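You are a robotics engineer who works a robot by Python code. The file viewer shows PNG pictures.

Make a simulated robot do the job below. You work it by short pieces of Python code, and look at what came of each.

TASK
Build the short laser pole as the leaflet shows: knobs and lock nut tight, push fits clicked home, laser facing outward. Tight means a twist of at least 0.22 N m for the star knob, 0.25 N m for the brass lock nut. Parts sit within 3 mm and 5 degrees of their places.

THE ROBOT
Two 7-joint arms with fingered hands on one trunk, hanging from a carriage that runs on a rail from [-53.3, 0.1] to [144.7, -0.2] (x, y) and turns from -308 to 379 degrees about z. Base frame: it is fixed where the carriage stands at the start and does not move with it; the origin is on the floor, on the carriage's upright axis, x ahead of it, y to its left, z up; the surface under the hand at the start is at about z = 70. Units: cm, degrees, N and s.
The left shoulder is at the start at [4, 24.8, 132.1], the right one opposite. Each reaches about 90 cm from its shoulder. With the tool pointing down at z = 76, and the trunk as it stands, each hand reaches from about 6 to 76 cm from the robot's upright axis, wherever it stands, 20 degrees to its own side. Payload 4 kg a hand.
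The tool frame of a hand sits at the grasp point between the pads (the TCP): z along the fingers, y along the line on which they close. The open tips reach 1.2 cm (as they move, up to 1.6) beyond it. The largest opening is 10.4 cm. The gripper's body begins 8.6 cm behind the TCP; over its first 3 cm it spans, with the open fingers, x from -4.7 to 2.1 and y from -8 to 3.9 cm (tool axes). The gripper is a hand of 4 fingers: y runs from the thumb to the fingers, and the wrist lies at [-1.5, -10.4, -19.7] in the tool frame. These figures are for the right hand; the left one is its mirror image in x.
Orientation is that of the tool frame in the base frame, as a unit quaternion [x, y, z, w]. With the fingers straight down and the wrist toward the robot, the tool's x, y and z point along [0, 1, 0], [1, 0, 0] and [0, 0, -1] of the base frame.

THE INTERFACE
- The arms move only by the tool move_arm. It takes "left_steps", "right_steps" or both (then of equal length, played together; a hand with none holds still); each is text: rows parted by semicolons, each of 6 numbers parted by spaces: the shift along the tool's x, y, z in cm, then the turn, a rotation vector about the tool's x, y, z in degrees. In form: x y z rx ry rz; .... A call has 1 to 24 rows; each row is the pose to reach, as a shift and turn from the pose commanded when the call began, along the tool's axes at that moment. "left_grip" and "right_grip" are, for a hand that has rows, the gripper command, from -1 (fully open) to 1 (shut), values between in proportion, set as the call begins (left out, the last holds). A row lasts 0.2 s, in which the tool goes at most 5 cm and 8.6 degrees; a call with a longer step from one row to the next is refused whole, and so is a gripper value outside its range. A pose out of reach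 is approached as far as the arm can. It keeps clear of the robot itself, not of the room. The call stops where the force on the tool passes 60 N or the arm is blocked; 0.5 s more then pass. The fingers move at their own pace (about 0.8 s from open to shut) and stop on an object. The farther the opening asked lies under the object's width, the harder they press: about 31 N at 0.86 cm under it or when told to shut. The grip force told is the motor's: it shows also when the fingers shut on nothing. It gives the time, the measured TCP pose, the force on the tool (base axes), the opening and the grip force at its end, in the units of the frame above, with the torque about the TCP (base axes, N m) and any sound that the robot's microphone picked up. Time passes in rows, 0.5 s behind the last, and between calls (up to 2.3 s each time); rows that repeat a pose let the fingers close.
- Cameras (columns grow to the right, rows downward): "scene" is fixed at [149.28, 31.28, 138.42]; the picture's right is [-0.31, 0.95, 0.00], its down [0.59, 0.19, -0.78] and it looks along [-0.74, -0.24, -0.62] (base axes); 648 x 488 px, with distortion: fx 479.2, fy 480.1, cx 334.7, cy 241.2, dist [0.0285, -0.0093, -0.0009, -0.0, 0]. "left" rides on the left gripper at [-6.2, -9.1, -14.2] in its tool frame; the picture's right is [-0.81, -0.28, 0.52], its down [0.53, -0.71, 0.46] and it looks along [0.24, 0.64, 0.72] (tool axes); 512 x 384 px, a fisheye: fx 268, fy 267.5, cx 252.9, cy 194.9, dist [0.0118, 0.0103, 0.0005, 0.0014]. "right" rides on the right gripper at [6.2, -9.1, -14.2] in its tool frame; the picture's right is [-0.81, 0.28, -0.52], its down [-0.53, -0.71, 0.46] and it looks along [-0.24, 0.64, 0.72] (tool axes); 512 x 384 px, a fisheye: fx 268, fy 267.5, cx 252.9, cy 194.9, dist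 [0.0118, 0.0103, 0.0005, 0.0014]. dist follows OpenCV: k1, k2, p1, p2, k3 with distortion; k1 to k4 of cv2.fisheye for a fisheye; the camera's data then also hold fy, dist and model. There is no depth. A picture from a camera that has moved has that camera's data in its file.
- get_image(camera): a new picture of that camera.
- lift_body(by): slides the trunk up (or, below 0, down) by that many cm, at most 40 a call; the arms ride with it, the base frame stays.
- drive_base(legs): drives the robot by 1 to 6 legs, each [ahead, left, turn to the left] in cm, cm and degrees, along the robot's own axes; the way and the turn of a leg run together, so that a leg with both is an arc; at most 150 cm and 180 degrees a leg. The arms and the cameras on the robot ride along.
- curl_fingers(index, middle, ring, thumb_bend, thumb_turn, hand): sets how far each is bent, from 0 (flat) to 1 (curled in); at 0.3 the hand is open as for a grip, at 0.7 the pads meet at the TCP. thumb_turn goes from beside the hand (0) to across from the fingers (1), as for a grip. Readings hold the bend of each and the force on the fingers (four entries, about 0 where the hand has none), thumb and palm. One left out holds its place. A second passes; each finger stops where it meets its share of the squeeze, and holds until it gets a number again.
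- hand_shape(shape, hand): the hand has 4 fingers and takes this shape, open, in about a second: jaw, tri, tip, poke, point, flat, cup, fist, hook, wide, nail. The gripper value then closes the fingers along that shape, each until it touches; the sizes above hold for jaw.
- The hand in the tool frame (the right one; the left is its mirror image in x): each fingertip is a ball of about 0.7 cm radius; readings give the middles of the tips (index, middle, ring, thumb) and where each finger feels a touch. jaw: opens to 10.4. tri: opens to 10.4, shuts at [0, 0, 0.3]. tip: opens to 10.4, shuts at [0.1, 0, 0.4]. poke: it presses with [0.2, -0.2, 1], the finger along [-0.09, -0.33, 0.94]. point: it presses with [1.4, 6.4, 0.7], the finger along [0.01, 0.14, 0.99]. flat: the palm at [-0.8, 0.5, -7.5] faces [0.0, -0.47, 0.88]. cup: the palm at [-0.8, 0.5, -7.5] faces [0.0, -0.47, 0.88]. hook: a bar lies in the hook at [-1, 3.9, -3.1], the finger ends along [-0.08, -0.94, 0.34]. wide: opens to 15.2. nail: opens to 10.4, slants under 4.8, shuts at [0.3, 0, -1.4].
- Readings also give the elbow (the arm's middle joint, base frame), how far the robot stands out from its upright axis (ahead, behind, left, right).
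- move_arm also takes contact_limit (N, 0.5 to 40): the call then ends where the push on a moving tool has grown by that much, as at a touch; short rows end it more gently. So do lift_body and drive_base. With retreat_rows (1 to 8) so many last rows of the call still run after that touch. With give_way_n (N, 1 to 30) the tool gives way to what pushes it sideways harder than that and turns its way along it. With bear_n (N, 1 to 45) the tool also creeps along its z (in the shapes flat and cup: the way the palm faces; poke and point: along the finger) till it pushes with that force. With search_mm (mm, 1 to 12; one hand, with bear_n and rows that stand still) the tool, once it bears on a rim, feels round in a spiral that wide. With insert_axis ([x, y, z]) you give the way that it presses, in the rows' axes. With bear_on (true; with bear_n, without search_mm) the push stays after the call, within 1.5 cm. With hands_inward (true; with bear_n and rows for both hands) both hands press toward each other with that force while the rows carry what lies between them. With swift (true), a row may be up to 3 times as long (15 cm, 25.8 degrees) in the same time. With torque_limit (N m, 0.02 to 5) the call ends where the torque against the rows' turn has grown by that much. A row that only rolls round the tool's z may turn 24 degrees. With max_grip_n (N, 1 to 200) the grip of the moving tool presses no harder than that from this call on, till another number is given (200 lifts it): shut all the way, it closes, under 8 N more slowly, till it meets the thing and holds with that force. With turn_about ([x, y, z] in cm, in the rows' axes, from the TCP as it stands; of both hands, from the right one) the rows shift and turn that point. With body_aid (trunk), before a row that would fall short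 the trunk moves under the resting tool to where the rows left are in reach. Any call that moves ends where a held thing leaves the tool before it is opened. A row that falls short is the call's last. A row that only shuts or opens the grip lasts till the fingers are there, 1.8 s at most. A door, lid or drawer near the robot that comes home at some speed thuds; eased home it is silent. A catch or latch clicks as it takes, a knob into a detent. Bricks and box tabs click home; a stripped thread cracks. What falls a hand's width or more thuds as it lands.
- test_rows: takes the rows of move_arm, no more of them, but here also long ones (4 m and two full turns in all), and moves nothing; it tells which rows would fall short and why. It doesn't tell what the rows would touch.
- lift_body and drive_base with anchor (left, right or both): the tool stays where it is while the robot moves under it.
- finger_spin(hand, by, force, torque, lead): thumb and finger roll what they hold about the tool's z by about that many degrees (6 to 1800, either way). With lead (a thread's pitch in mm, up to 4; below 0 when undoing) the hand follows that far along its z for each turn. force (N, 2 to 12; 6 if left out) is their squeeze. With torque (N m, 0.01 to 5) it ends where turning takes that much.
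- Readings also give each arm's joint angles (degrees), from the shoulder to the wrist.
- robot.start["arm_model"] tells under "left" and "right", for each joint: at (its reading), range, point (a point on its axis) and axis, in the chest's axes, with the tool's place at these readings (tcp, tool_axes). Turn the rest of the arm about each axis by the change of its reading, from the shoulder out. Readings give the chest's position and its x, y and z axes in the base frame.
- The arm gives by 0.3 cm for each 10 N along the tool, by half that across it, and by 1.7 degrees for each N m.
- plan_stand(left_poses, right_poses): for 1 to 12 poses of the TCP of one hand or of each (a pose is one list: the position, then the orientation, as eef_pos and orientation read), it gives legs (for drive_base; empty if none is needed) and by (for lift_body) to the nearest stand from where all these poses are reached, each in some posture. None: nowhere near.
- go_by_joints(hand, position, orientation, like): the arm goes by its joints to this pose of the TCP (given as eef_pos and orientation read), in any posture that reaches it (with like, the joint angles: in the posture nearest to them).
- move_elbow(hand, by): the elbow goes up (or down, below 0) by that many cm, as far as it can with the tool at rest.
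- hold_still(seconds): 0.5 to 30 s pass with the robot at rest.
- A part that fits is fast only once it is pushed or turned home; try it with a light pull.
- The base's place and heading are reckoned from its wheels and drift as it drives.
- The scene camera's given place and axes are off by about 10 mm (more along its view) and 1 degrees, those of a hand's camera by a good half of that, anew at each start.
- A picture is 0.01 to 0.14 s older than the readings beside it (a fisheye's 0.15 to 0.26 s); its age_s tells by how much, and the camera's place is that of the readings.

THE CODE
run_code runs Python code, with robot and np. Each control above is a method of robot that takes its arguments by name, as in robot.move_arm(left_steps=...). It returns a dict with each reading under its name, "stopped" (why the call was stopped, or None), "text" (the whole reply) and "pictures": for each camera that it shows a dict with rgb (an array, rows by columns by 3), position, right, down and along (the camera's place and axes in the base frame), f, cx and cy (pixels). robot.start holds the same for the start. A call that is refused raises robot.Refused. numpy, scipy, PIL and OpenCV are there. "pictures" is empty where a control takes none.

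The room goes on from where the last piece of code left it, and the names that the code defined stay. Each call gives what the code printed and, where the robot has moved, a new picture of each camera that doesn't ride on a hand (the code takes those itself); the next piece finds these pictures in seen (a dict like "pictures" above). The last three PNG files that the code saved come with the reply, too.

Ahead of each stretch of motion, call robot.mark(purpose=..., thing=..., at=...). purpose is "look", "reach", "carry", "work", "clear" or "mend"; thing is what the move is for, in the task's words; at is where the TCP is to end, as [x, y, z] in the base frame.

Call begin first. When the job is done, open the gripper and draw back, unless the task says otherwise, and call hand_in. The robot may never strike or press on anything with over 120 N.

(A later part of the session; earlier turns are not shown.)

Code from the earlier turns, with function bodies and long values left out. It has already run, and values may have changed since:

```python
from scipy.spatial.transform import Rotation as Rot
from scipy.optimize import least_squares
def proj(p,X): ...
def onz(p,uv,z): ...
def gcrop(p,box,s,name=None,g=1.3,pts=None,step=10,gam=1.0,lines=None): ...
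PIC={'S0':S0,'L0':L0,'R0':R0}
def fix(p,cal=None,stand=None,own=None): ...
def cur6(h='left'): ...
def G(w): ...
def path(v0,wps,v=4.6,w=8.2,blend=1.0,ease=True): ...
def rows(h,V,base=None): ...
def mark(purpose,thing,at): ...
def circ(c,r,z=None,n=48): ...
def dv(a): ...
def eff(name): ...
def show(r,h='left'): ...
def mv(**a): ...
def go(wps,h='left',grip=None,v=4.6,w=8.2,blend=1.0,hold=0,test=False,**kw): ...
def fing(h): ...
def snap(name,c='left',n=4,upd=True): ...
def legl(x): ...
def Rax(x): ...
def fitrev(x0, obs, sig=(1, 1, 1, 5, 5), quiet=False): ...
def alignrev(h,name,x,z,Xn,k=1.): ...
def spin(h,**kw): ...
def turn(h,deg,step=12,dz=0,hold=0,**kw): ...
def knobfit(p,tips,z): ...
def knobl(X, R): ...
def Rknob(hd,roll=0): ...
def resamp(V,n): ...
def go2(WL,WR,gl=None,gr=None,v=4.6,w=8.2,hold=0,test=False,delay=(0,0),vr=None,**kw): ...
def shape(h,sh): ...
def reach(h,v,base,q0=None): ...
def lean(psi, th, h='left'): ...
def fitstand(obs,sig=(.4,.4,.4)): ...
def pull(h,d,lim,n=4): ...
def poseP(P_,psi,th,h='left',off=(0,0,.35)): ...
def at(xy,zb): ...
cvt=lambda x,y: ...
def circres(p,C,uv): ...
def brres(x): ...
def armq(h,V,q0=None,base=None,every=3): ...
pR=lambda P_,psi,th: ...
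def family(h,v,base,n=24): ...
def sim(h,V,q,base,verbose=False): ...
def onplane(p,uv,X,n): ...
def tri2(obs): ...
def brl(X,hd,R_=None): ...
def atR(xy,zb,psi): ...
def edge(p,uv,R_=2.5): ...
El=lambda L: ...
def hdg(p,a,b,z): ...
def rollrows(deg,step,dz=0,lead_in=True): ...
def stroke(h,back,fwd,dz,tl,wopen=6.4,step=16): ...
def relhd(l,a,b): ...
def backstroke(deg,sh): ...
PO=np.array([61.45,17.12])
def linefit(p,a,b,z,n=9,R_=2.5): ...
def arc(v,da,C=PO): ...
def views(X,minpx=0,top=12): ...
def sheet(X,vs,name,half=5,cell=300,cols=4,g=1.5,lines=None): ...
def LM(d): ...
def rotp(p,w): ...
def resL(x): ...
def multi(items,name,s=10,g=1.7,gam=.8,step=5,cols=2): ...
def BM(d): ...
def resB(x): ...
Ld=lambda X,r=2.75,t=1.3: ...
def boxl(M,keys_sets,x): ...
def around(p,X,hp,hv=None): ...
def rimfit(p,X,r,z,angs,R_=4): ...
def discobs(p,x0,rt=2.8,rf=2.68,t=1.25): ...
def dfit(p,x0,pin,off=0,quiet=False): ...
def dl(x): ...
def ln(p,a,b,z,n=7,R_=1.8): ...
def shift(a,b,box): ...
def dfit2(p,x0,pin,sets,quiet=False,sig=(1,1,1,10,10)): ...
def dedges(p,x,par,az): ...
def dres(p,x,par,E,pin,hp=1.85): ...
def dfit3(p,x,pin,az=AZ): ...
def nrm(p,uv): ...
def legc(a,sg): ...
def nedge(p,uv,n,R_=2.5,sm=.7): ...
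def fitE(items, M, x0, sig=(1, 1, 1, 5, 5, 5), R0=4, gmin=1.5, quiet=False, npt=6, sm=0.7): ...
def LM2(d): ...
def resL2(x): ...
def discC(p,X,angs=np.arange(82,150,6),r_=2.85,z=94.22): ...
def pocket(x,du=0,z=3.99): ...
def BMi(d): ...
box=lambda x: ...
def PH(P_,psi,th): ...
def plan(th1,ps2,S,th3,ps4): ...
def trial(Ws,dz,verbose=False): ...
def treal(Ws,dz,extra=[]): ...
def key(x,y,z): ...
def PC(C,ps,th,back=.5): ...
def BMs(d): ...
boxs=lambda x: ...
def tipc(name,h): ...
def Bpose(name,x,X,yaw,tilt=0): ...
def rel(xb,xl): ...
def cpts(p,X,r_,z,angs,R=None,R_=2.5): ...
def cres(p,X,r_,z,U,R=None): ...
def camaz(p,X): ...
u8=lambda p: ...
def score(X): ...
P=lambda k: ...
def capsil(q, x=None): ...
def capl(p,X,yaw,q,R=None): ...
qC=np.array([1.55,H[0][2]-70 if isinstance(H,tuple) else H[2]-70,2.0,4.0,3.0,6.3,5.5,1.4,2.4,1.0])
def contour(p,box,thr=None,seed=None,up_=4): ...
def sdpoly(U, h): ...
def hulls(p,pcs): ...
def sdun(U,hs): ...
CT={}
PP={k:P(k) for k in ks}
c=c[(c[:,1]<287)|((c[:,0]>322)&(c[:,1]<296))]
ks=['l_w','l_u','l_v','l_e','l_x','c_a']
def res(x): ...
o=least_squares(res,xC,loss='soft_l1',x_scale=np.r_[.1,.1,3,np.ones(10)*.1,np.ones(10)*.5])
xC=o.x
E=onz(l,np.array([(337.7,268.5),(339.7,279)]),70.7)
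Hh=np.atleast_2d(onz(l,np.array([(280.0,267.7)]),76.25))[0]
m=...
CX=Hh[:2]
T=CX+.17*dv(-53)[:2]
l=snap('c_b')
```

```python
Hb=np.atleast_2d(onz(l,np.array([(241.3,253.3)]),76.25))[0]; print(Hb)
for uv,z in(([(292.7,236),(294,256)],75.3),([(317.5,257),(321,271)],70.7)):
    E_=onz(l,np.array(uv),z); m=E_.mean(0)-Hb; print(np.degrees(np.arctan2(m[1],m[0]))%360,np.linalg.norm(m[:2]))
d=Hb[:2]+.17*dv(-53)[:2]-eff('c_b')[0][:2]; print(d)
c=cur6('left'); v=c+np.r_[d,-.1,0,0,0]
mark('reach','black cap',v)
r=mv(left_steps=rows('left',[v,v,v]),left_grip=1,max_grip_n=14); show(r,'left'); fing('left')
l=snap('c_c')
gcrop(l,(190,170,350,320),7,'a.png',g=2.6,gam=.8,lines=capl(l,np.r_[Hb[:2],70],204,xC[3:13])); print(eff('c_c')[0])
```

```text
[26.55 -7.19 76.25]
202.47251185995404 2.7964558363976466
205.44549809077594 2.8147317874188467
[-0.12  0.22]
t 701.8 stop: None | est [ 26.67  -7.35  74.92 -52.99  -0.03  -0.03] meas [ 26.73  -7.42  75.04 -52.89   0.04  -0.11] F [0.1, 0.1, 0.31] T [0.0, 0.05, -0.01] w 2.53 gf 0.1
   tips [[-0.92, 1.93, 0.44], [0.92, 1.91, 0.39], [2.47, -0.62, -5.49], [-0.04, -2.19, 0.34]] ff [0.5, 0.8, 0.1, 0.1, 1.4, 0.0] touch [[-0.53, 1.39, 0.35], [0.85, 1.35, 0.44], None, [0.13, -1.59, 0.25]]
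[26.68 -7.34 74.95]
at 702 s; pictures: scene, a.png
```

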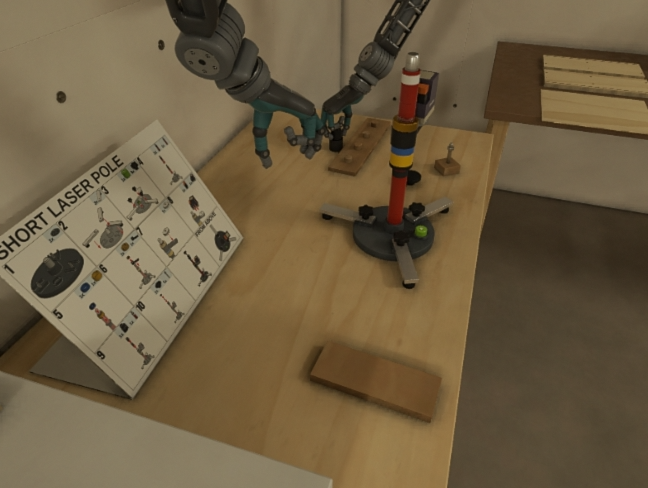

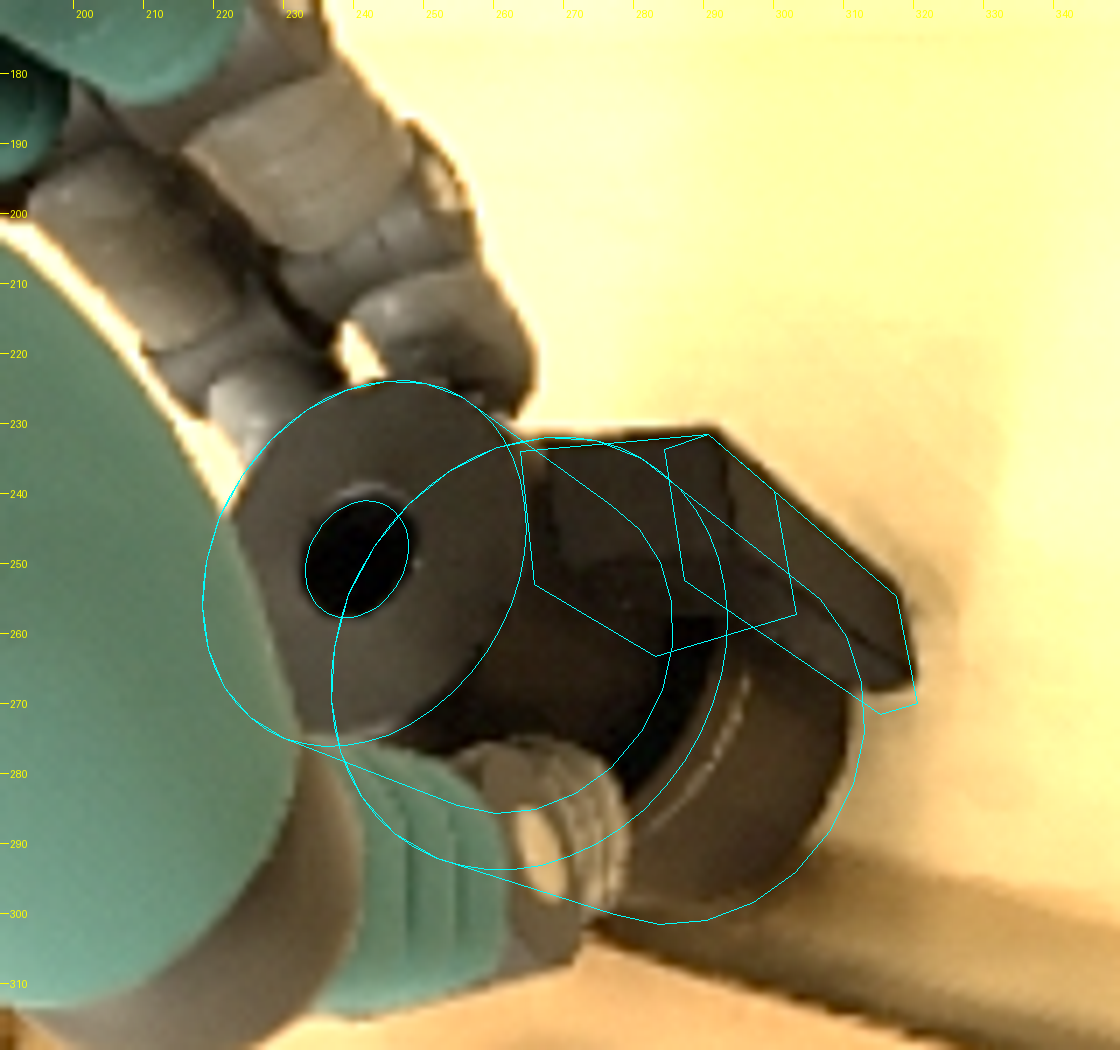

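```python
l=snap('c_d'); c=cur6('left')
mark('carry','black cap',[61.6,17.2,116.5])
V=[c+np.array([0,0,z,0,0,0]) for z in (0,.3,1.,1.8,2.2,2.2)]
r=mv(left_steps=rows('left',V)); show(r,'left'); fing('left')
l2=snap('c_e'); print(shift(PIC['c_d'],PIC['c_e'],(228,236,256,268)),shift(PIC['c_c'],PIC['c_d'],(228,236,256,268)))
multi([('c_d',(210,205,330,310)),('c_e',(210,205,330,310))],'a.png',s=8,g=2.8)
```

```text
t 703.3 stop: None | est [ 26.71  -7.33  77.17 -52.97   0.    -0.09] meas [ 26.77  -7.29  77.19 -52.89   0.04  -0.11] F [0.7, -0.5, -0.7] T [0.01, 0.0, 0.04] w 2.26 gf 13.8
   tips [[-0.86, 1.79, 0.4], [0.96, 1.77, 0.36], [2.48, -0.53, -6.5], [0.01, -1.93, 0.28]] ff [4.8, 7.3, 0.0, 0.0, 12.6, 0.1] touch [[-0.58, 1.42, 0.38], [0.86, 1.38, 0.36], None, [0.1, -1.42, 0.24]]
[-0.96 -1.34] [-0.01 -0.01]
at 703 s; pictures: scene, a.png
```

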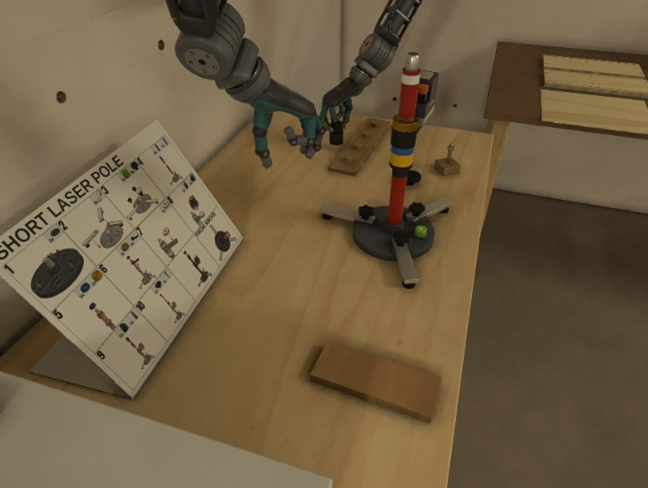

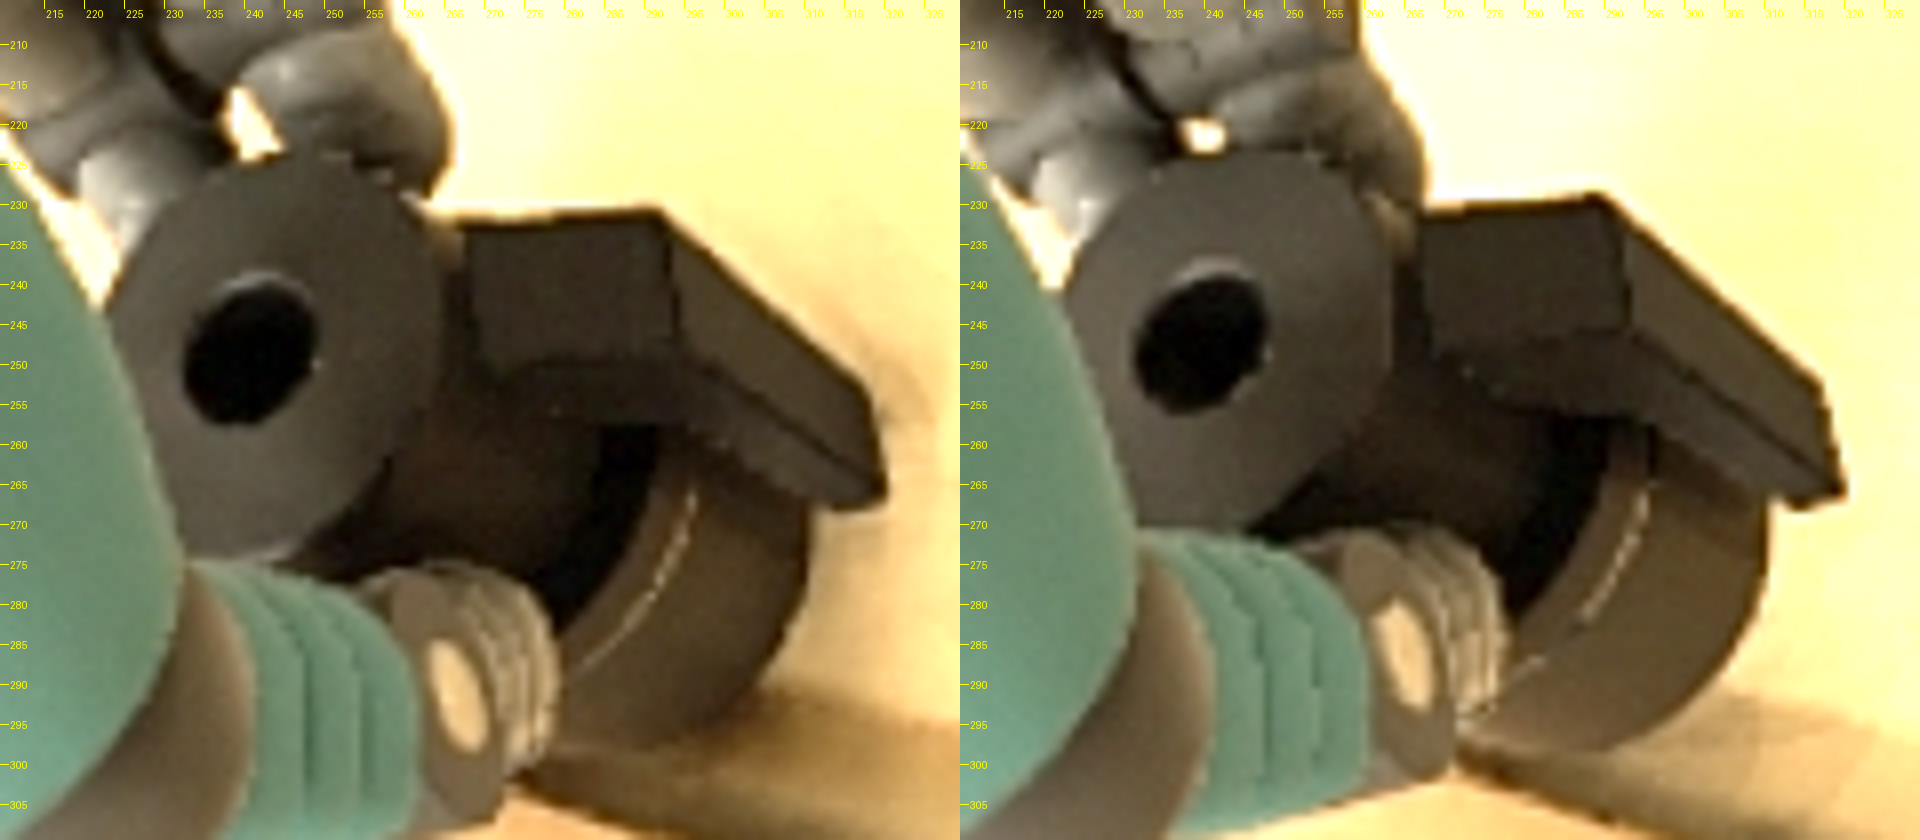

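```python
PO6=np.array([61.47,17.28]); c=cur6('left')
W2=[[c[0],c[1],82,-53,0,0],[42,2,101,-63,0,0],[55,10,115,-76,0,0],[61.48,17.16,118.5,-83.4,0,0],[61.48,17.16,117.2,-83.4,0,0]]
print(path(c,W2,3.8,8.2,1.0)[-9:])
r=go(W2,'left',v=3.8,hold=3); fing('left')
l=snap('c_f'); s=snap('s_cf','scene'); print(shift(PIC['c_e'],PIC['c_f'],(228,236,256,268)))
multi([('c_f',(210,205,350,320),[proj(l,circ([*PO6,110.25],.91)),proj(l,circ([*PO6,107.7],1.5))]),('s_cf',around(s,np.r_[PO,110.],40,50))],'a.png',s=8,g=2.)
```

```text
[[ 44.42   3.49 103.61 -65.43   0.     0.  ]
 [ 46.68   4.88 106.04 -67.68   0.     0.  ]
 [ 48.95   6.27 108.48 -69.95   0.     0.  ]
 [ 51.21   7.67 110.92 -72.21   0.     0.  ]
 [ 53.48   9.12 113.31 -74.5    0.     0.  ]
 [ 55.8   11.01 115.29 -76.95   0.     0.  ]
 [ 58.1   13.43 116.66 -79.54   0.     0.  ]
 [ 60.43  16.   117.57 -82.2    0.     0.  ]
 [ 61.48  17.16 117.2  -83.4    0.     0.  ]]
t 707.6 stop: None | est [ 61.49  17.19 117.18 -83.41  -0.01   0.  ] meas [ 61.51  17.24 117.17 -83.56   0.12  -0.11] F [0.4, 0.04, -0.87] T [0.0, 0.0, -0.01] w 2.15 gf 13.8
   tips [[-0.99, 1.63, 0.33], [0.96, 1.77, 0.36], [2.55, -0.44, -6.57], [0.01, -1.93, 0.28]] ff [4.8, 7.8, 0.0, 0.0, 12.8, 0.1] touch [[-0.68, 1.3, 0.41], [0.84, 1.2, 0.44], None, [0.09, -1.49, 0.25]]
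[-0.09  2.28]
at 708 s; pictures: scene
```

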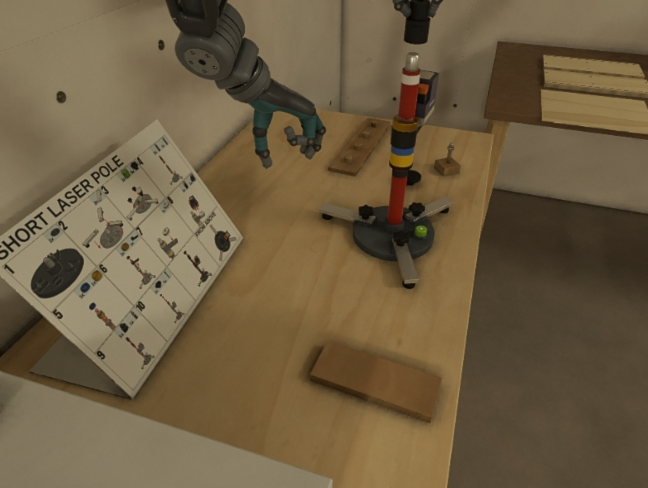

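```python
multi([('c_f',(210,205,350,320),[proj(l,circ([*PO6,110.25],.91)),proj(l,circ([*PO6,107.7],1.5))]),('s_cf',around(s,np.r_[PO,110.],40,50))],'b.png',s=8,g=2.)
multi([('c_e',(210,205,330,310)),('c_f',(210,205,330,310))],'c.png',s=8,g=2.8)
```

```text
at 708 s; pictures: c.png
```

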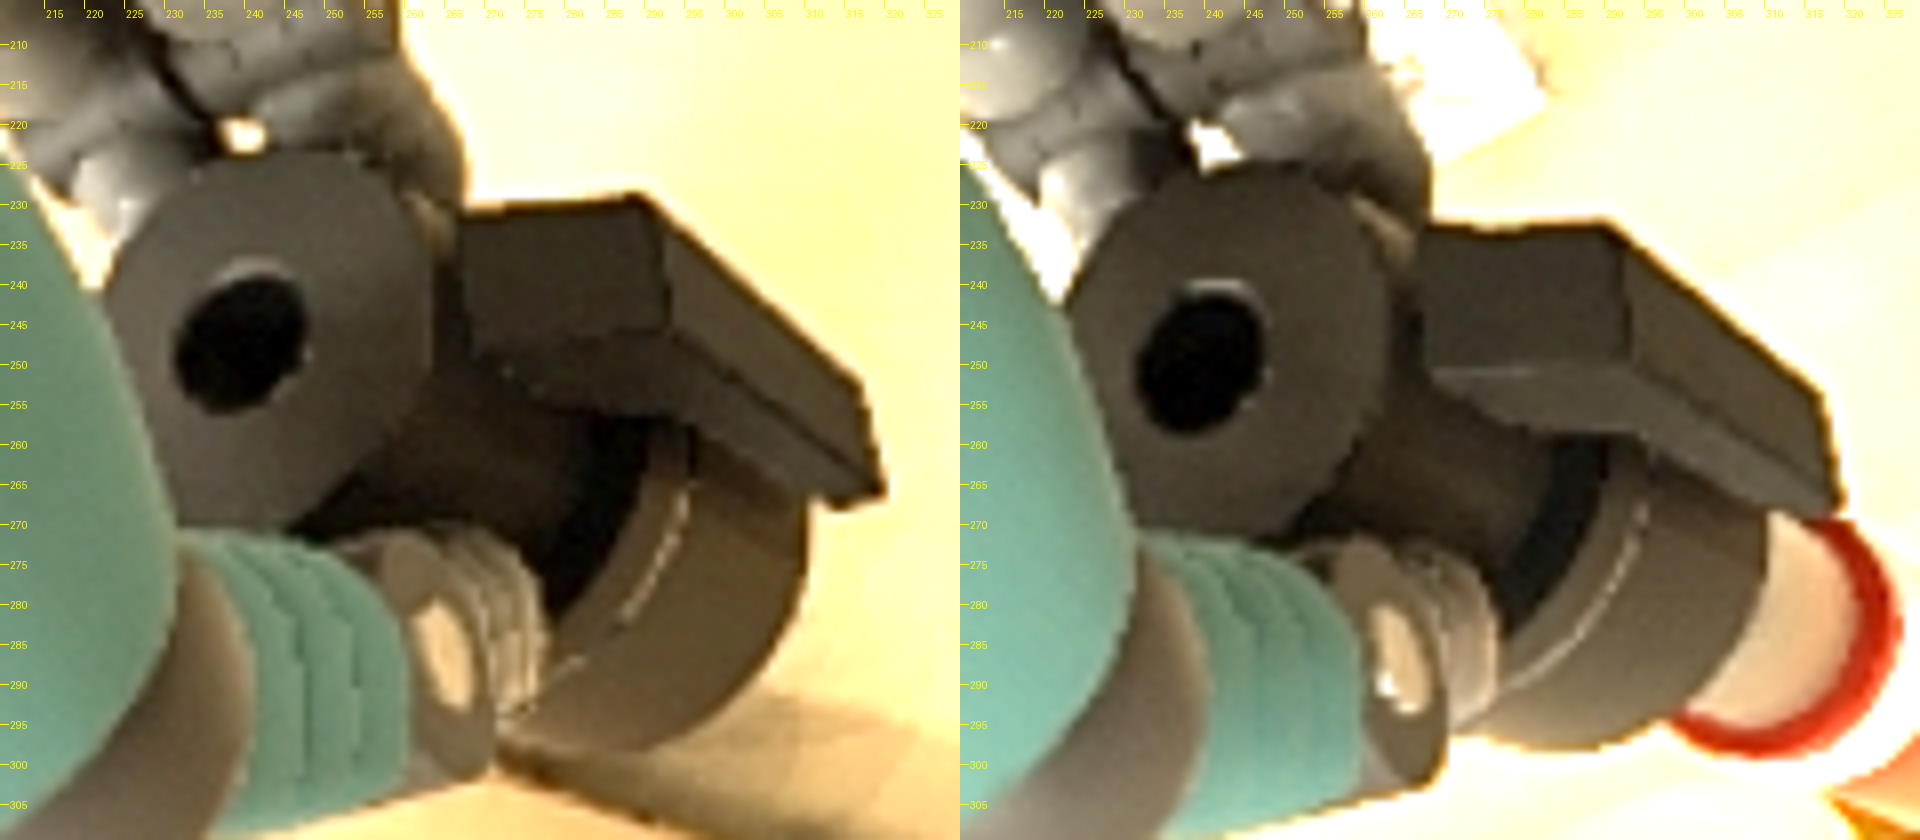

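```python
pe,Re=eff('c_f'); pd_,Rd=eff('c_c'); lc=fix(PIC['c_c'])
# reference on the table (c_c): fit centre there with the same features
def capobs(p,X,R=None):
    az=camaz(p,X); ob=[]
    U=cpts(p,X,2.0,0,np.arange(az-45,az+31,10),R,R_=3); ob+=[(p,('c',2.0,0),u) for u in U]
    U2=cpts(p,X,1.5,6.25,np.arange(az+110,az+221,12),R,R_=3); ob+=[(p,('c',1.5,6.25),u) for u in U2]
    return ob,np.r_[U,U2]
X0=np.r_[Hb[:2],70]; Xp=pe+Re.apply(Rd.inv().apply(X0-pd_)); print(Xp,camaz(l,Xp))
ob,U=capobs(l,Xp); ob+=[(l,('p',6.25),(239.5,249.3))]*3
az=camaz(l,Xp); Xq=np.r_[PO6,0]
Uh=cpts(l,Xq,1.5,107.7,np.arange(az-75,az+46,10),R_=3); Us=cpts(l,Xq,1.2,107.7,np.arange(az-65,az+46,10),R_=2)
gcrop(l,(210,205,340,315),10,'a.png',g=2.,gam=.8,step=5,pts=np.r_[U,Uh,Us])
x=fitrev(np.r_[Xp,0,0],ob,sig=(1,1,.05,5,5))
for nm,U_,rr in(('sh',Uh,1.5),('base',Us,1.2)):
    Q=onz(l,U_,107.7)[:,:2]; o=least_squares(lambda x:np.linalg.norm(Q-x[:2],axis=1)-x[2],np.r_[PO6,rr],loss='soft_l1',f_scale=.03); print(nm,o.x,o.fun.round(2))
multi([('s_cf',(385,5,440,95)),('s_cf',(385,5,440,95),[proj(s,circ(x[:3],2.0)),proj(s,circ([*PO6,110.25],.91)),proj(s,circ([*PO6,107.7],1.5))])],'b.png',s=10,g=1.6)
```

```text
[ 61.44  17.45 112.26] 133.96204632688915
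fit [ 61.44  17.28 112.23  -0.88   0.54] sd [0.04 0.03 0.05 0.35 0.45] res px [-0.3 -0.2 -0.1 -0.   0.1  0.1  0.1  0.4 -0.1 -0.2 -0.4 -0.4 -0.8 -0.4 -0.   3.   2.9  2.4  0.4 -0.3  0.4 -0.3  0.4 -0.3]
sh [61.16 17.48  1.44] [ 0.02 -0.02 -0.04 -0.02  0.02  0.07  0.03  0.   -0.02 -0.03 -0.02 -0.    0.03]
base [61.71 16.83  1.75] [ 0.02  0.07 -0.14 -0.09 -0.04  0.    0.01  0.02  0.02  0.01  0.01 -0.06]
at 708 s; pictures: a.png, b.png
```

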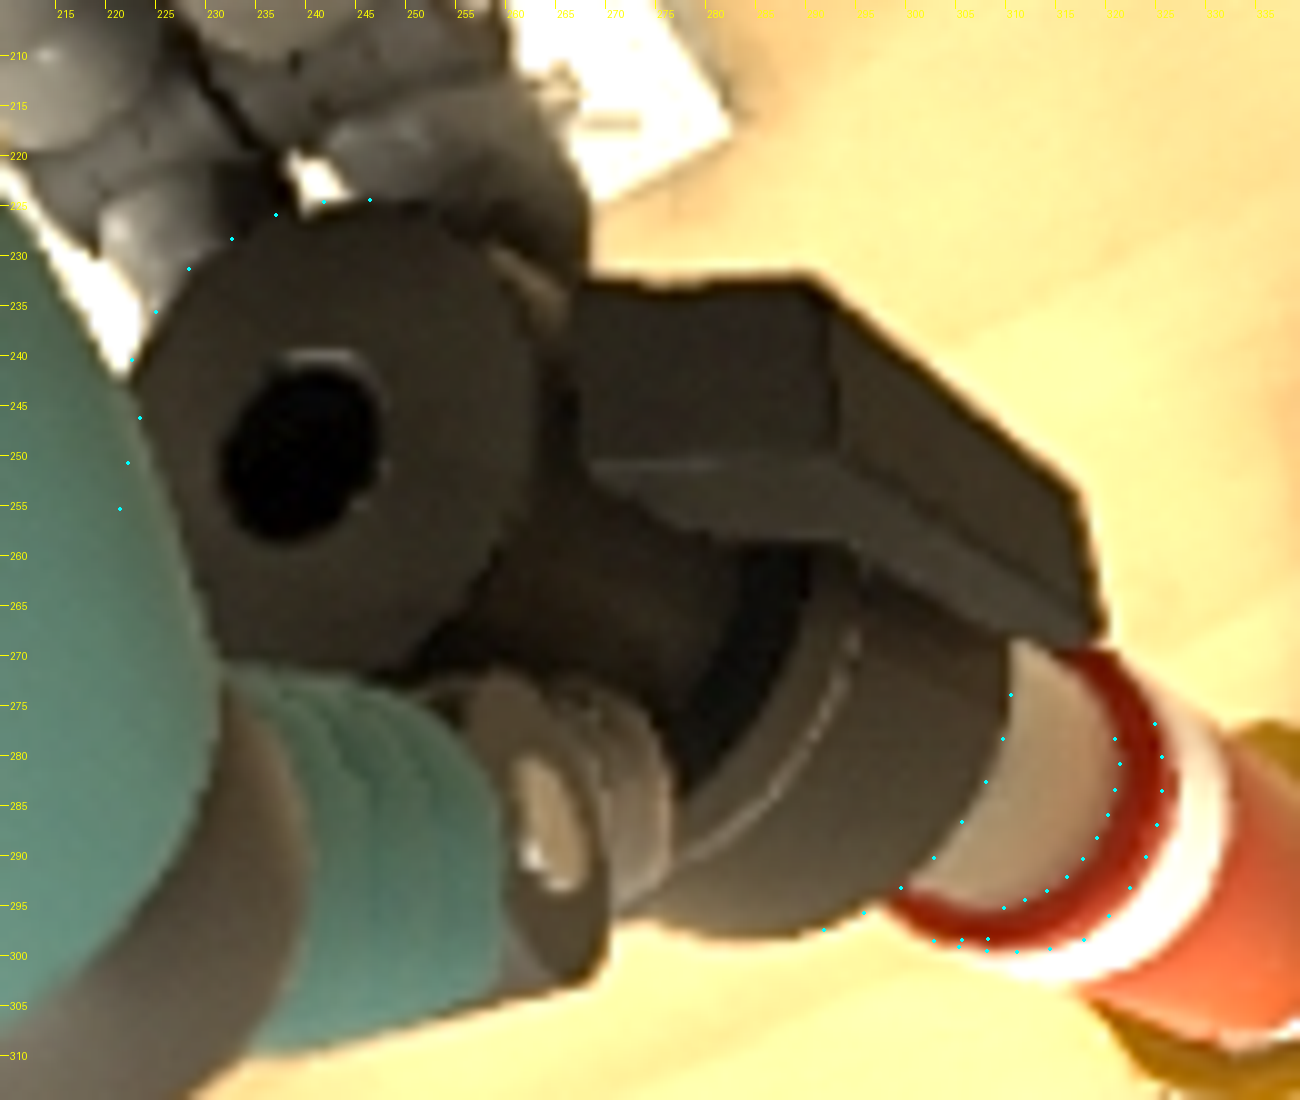

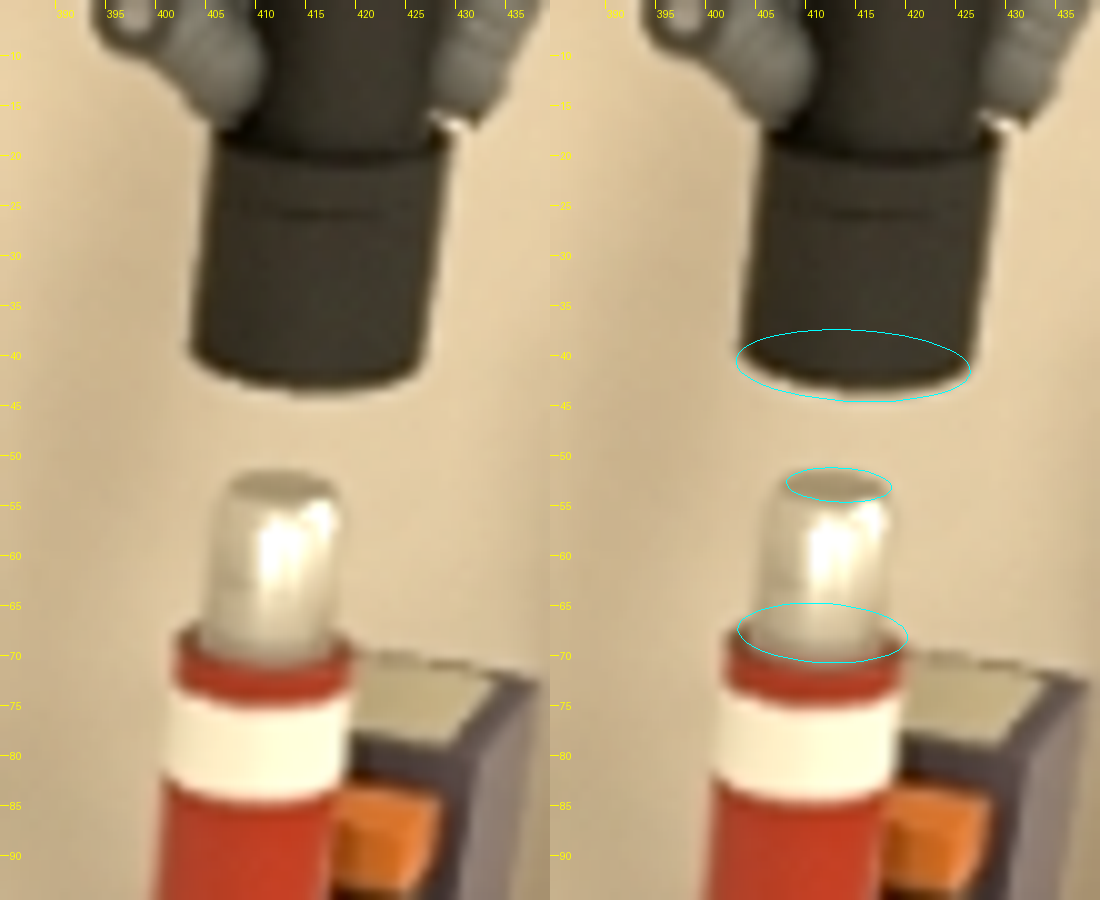

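```python
Xq=np.array([61.4,17.2,98.87])
A1=cpts(l,Xq,1.22,8.83,np.arange(az-75,az+46,10),R_=2); A2=cpts(l,Xq,1.55,8.19,np.arange(az-55,az+56,10),R_=2); A3=cpts(l,Xq,1.55,6.49,np.arange(az-55,az+56,10),R_=2)
def rs(x): return np.r_[cres(l,np.r_[x[:2],98.87+x[4]],x[2],8.83,A1),cres(l,np.r_[x[:2],98.87+x[4]],x[3],8.19,A2),cres(l,np.r_[x[:2],98.87+x[4]],x[3],6.49,A3),(x[2]-1.22)/.1,(x[3]-1.54)/.05,x[4]/.1]
o=least_squares(rs,[61.4,17.2,1.22,1.55,0],loss='soft_l1',f_scale=.4,diff_step=1e-4,x_scale=.1); print(o.x,o.fun.round(1)); xt=o.x
gcrop(l,(270,255,345,315),14,'a.png',g=1.3,gam=.8,step=5,pts=np.r_[A1,A2,A3],lines=[proj(l,circ([*xt[:2],98.87+xt[4]+z],r_)) for z,r_ in((8.83,xt[2]),(8.83,1.5),(8.19,xt[3]),(6.49,xt[3]))]+[proj(l,circ(x[:3],2.0))])
# scene: lateral offsets
def lat(p,z,rr,X):
    d=np.r_[X[:2],z]-p['position']; n=np.array([d[1],-d[0],0.]); n/=np.linalg.norm(n); out=[]
    for sg in(-1,1):
        u=proj(p,np.array([np.r_[X[:2],z]+sg*rr*n,np.r_[X[:2],z]+sg*(rr+.1)*n])); t=u[1]-u[0]; k=np.linalg.norm(t)/.1; t/=np.linalg.norm(t); e=nedge(p,u[0],t,3)[0]; out.append(sg*(rr+(e-u[0])@t/k))
    return np.round([(out[0]+out[1])/2,(out[1]-out[0])/2],2),n.round(2)
for z,rr in((114.8,2),(114,2),(113,2),(112.6,2),(107.4,1.5),(105,1.5),(104.5,1.5),(104,1.5)): print(z,lat(s,z,rr,PO6))
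```

```text
[61.28 17.26  1.18  1.54 -0.  ] [ 0.2 -0.  -0.2 -0.   0.1  0.   0.1  0.1  0.1  0.1 -0.1 -0.1  0.   0.5  0.1 -0.1 -0.1 -0.1  0.   0.  -0.2 -0.4 -0.1  0.4  0.1 -0.1 -0.  -0.  -0.   0.  -0.
  0.   0.1 -0.  -0.1 -0.1  3.  -0.4 -0.1 -0. ]
114.8 (array([0.04, 2.01]), array([-0.15,  0.99,  0.  ]))
114 (array([0.08, 2.01]), array([-0.15,  0.99,  0.  ]))
113 (array([0.04, 2.01]), array([-0.15,  0.99,  0.  ]))
112.6 (array([0.04, 1.99]), array([-0.15,  0.99,  0.  ]))
107.4 (array([-0.11,  1.55]), array([-0.15,  0.99,  0.  ]))
105 (array([0.07, 1.41]), array([-0.15,  0.99,  0.  ]))
104.5 (array([-0.35,  1.31]), array([-0.15,  0.99,  0.  ]))
104 (array([0.21, 1.84]), array([-0.15,  0.99,  0.  ]))
at 708 s; pictures: a.png
```

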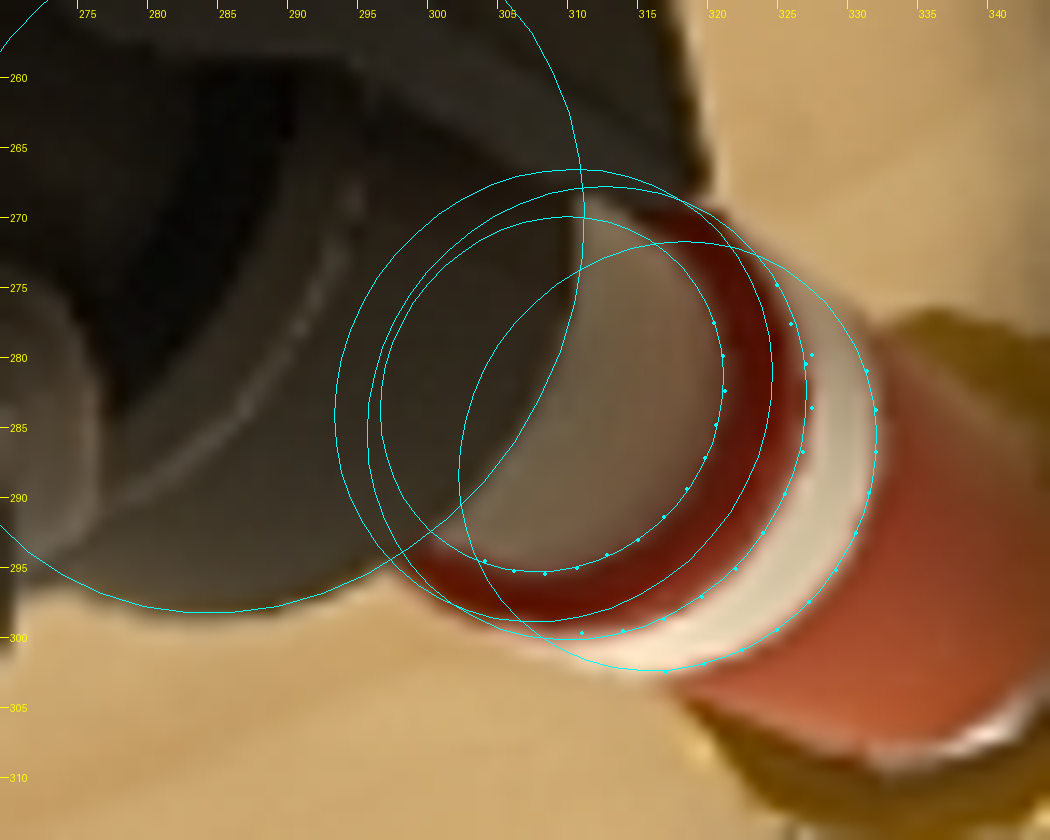

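```python
u=Rax(x).apply([0,0,1])
ys=[]
for uv,z in(([(291.7,232.7),(293.3,250.5)],5.3),([(317.5,253.5),(320,267.5)],.7)):
    E_=onz(l,np.array(uv),x[2]+z); m=E_.mean(0)-(x[:3]+u*z); ys.append(np.degrees(np.arctan2(m[1],m[0]))%360); print(ys[-1],np.linalg.norm(m[:2]))
v=alignrev('left','c_f',x,0,[x[0]-.09,x[1]-.09,110.6],k=.7); v[3]+=np.clip(173.6-np.mean(ys),-3,3); print(v)
c=cur6('left'); zend=v[2]-(110.6-107.75)
mark('carry','black cap',[v[0],v[1],zend])
V=[c+(v-c)*t for t in(.35,.7,1)]+[np.r_[v[:2],z,v[3:]] for z in np.linspace(v[2],zend,8)[1:]]
r=mv(left_steps=rows('left',V),contact_limit=4); show(r,'left'); fing('left')
l=snap('c_g'); s=snap('s_cg','scene'); print(shift(PIC['c_f'],PIC['c_g'],(228,236,256,268)))
multi([('c_g',(210,205,340,320)),('s_cg',(380,15,445,110))],'a.png',s=7,g=2.)
```

```text
171.42238752549738 2.8526610401499073
172.64327350020884 2.852962276721973
[ 61.36  17.1  115.57 -81.81   0.6   -0.4 ]
t 710.0 stop: stopped in row 9 (left hand): the force on the tool changed by as much as was asked; the commanded pose now lies on the row's line, as far along as the tool got | est [ 61.42  16.97 113.66 -81.96   0.37  -0.32] meas [ 61.42  16.97 113.66 -81.96   0.37  -0.32] F [-1.2, 0.7, -4.1] T [0.01, 0.02, 0.01] w 2.2 gf 13.9
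    {'stopped in row 9 (left hand)': "the force on the tool changed by as much as was asked; the commanded pose now lies on the row's line, as far along as the tool got"}
   tips [[-0.79, 1.7, 0.36], [0.96, 1.77, 0.36], [2.55, -0.44, -6.57], [0.01, -1.93, 0.28]] ff [5.0, 7.2, 0.0, 0.1, 12.8, 0.0] touch [[-0.53, 1.31, 0.39], [0.85, 1.29, 0.42], None, [0.08, -1.47, 0.33]]
[ 0.14 -0.34]
at 710 s; pictures: scene, a.png
```

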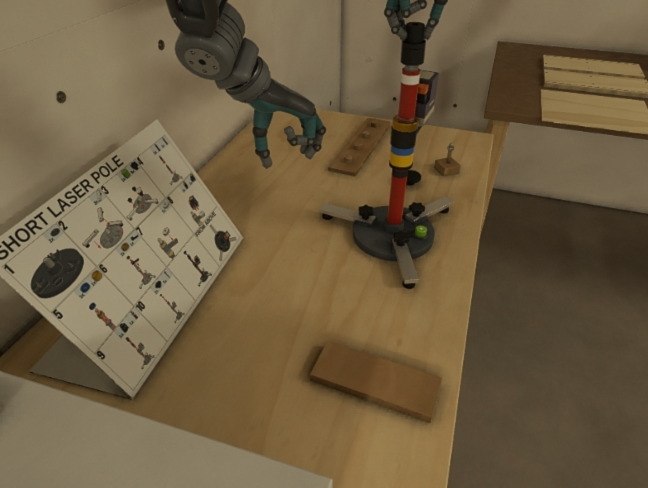

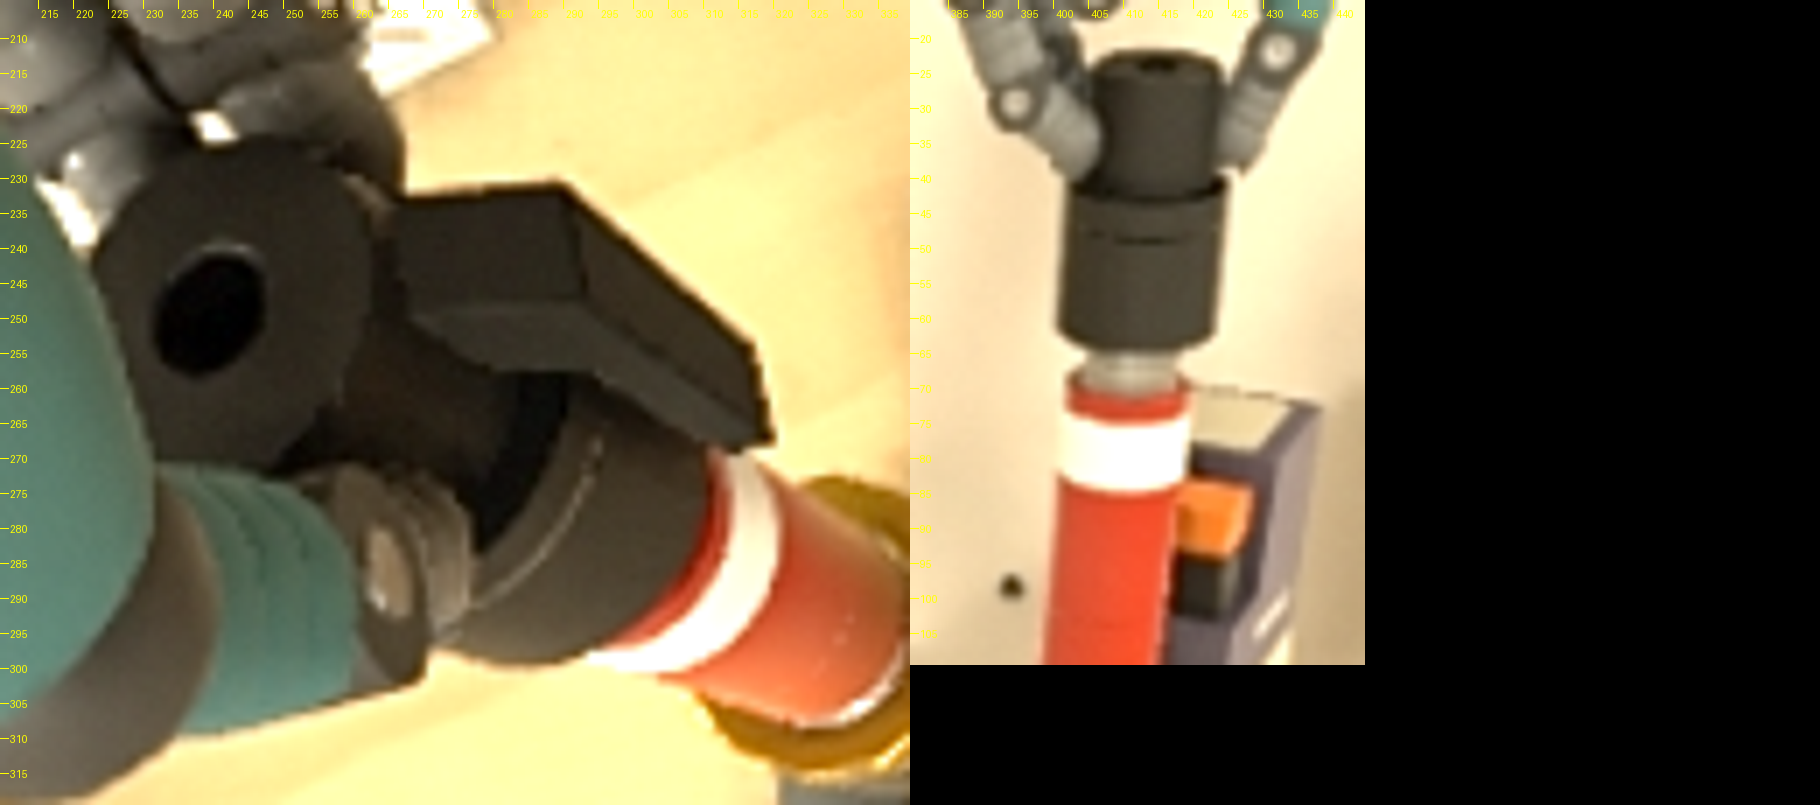

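```python
c=cur6('left'); mark('work','black cap',[c[0],c[1],112.6])
V=[np.r_[c[0]-.03,c[1]+.05,z,c[3:]] for z in (113.35,113.05,112.8,112.6,112.45,112.3)]
r=mv(left_steps=rows('left',V),contact_limit=17); show(r,'left'); fing('left')
l=snap('c_h'); s=snap('s_ch','scene'); print(shift(PIC['c_g'],PIC['c_h'],(228,236,256,268)))
multi([('c_h',(210,205,340,320)),('s_ch',(380,15,445,110))],'a.png',s=7,g=2.)
```

```text
filter reset 36 [ 0.14 -0.02  0.58] [-0.16 -0.25  0.09]
t 711.6 stop: None | est [ 61.57  17.03 112.88 -81.83   0.27  -0.56] meas [ 61.57  17.03 112.88 -81.83   0.27  -0.56] F [-0.9, 0.2, 11.3] T [0.07, -0.01, -0.01] w 2.25 gf 13.8
   tips [[-0.79, 1.7, 0.36], [0.96, 1.77, 0.36], [2.55, -0.44, -6.57], [0.01, -1.93, 0.28]] ff [5.9, 8.5, 0.0, 0.0, 15.1, 0.0] touch [[-0.68, 1.28, 0.47], [0.76, 1.29, 0.34], None, [0.13, -1.51, 0.33]]
[-1.42 -0.39]
at 712 s; pictures: scene, a.png
```

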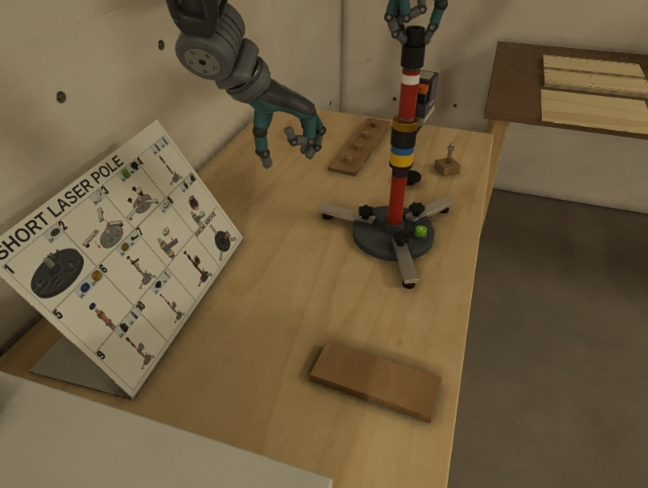

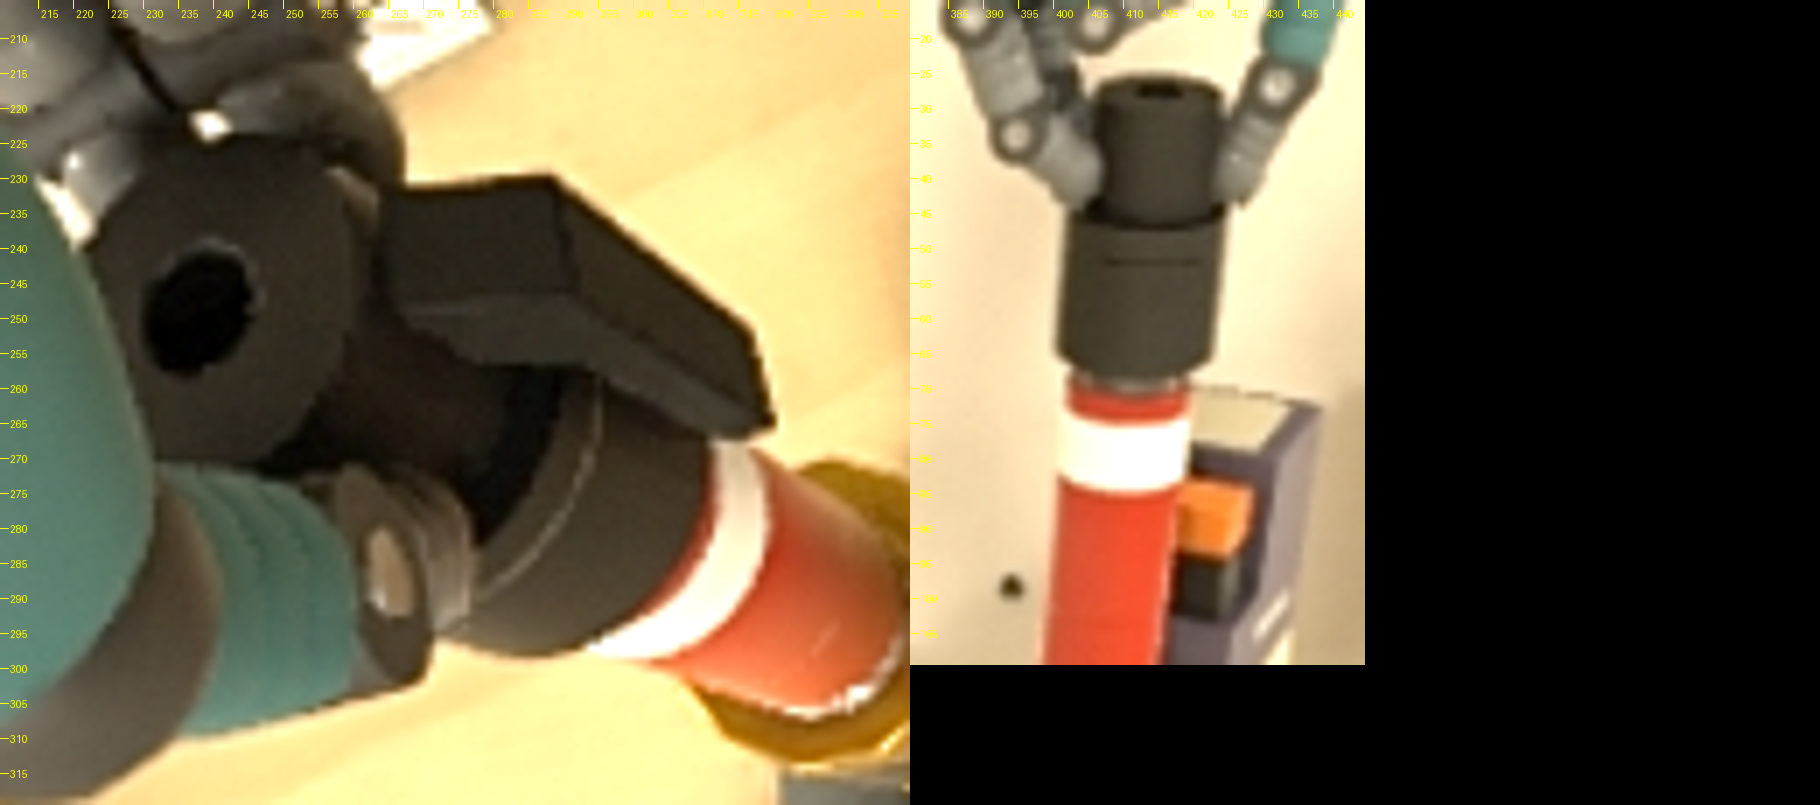

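```python
c=cur6('left'); mark('work','black cap',[c[0],c[1],112.3])
V=[c+np.array([0,0,-d,0,0,0]) for d in (.2,.4,.6,.8)]
r=mv(left_steps=rows('left',V),contact_limit=13); show(r,'left'); fing('left')
l=snap('c_i'); s=snap('s_ci','scene'); print(shift(PIC['c_h'],PIC['c_i'],(228,236,256,268)))
multi([('c_i',(210,205,340,320)),('s_ci',(380,15,445,110))],'a.png',s=7,g=2.)
```

```text
t 712.7 stop: None | est [ 61.57  17.14 112.17 -81.83   0.28  -0.55] meas [ 61.6   17.18 112.22 -81.83   0.28  -0.67] F [-0.4, 1.1, 13.2] T [-0.01, 0.03, -0.01] w 2.27 gf 13.9
    {'heard': 'snap'}
   tips [[-0.82, 1.74, 0.29], [0.91, 1.65, 0.32], [2.55, -0.44, -6.57], [0.04, -2.16, 0.34]] ff [5.7, 9.0, 0.0, 0.1, 14.8, 0.1] touch [[-0.61, 1.34, 0.36], [0.83, 1.33, 0.31], None, [0.11, -1.61, 0.39]]
[-0.22  0.45]
at 713 s; pictures: scene, a.png
```

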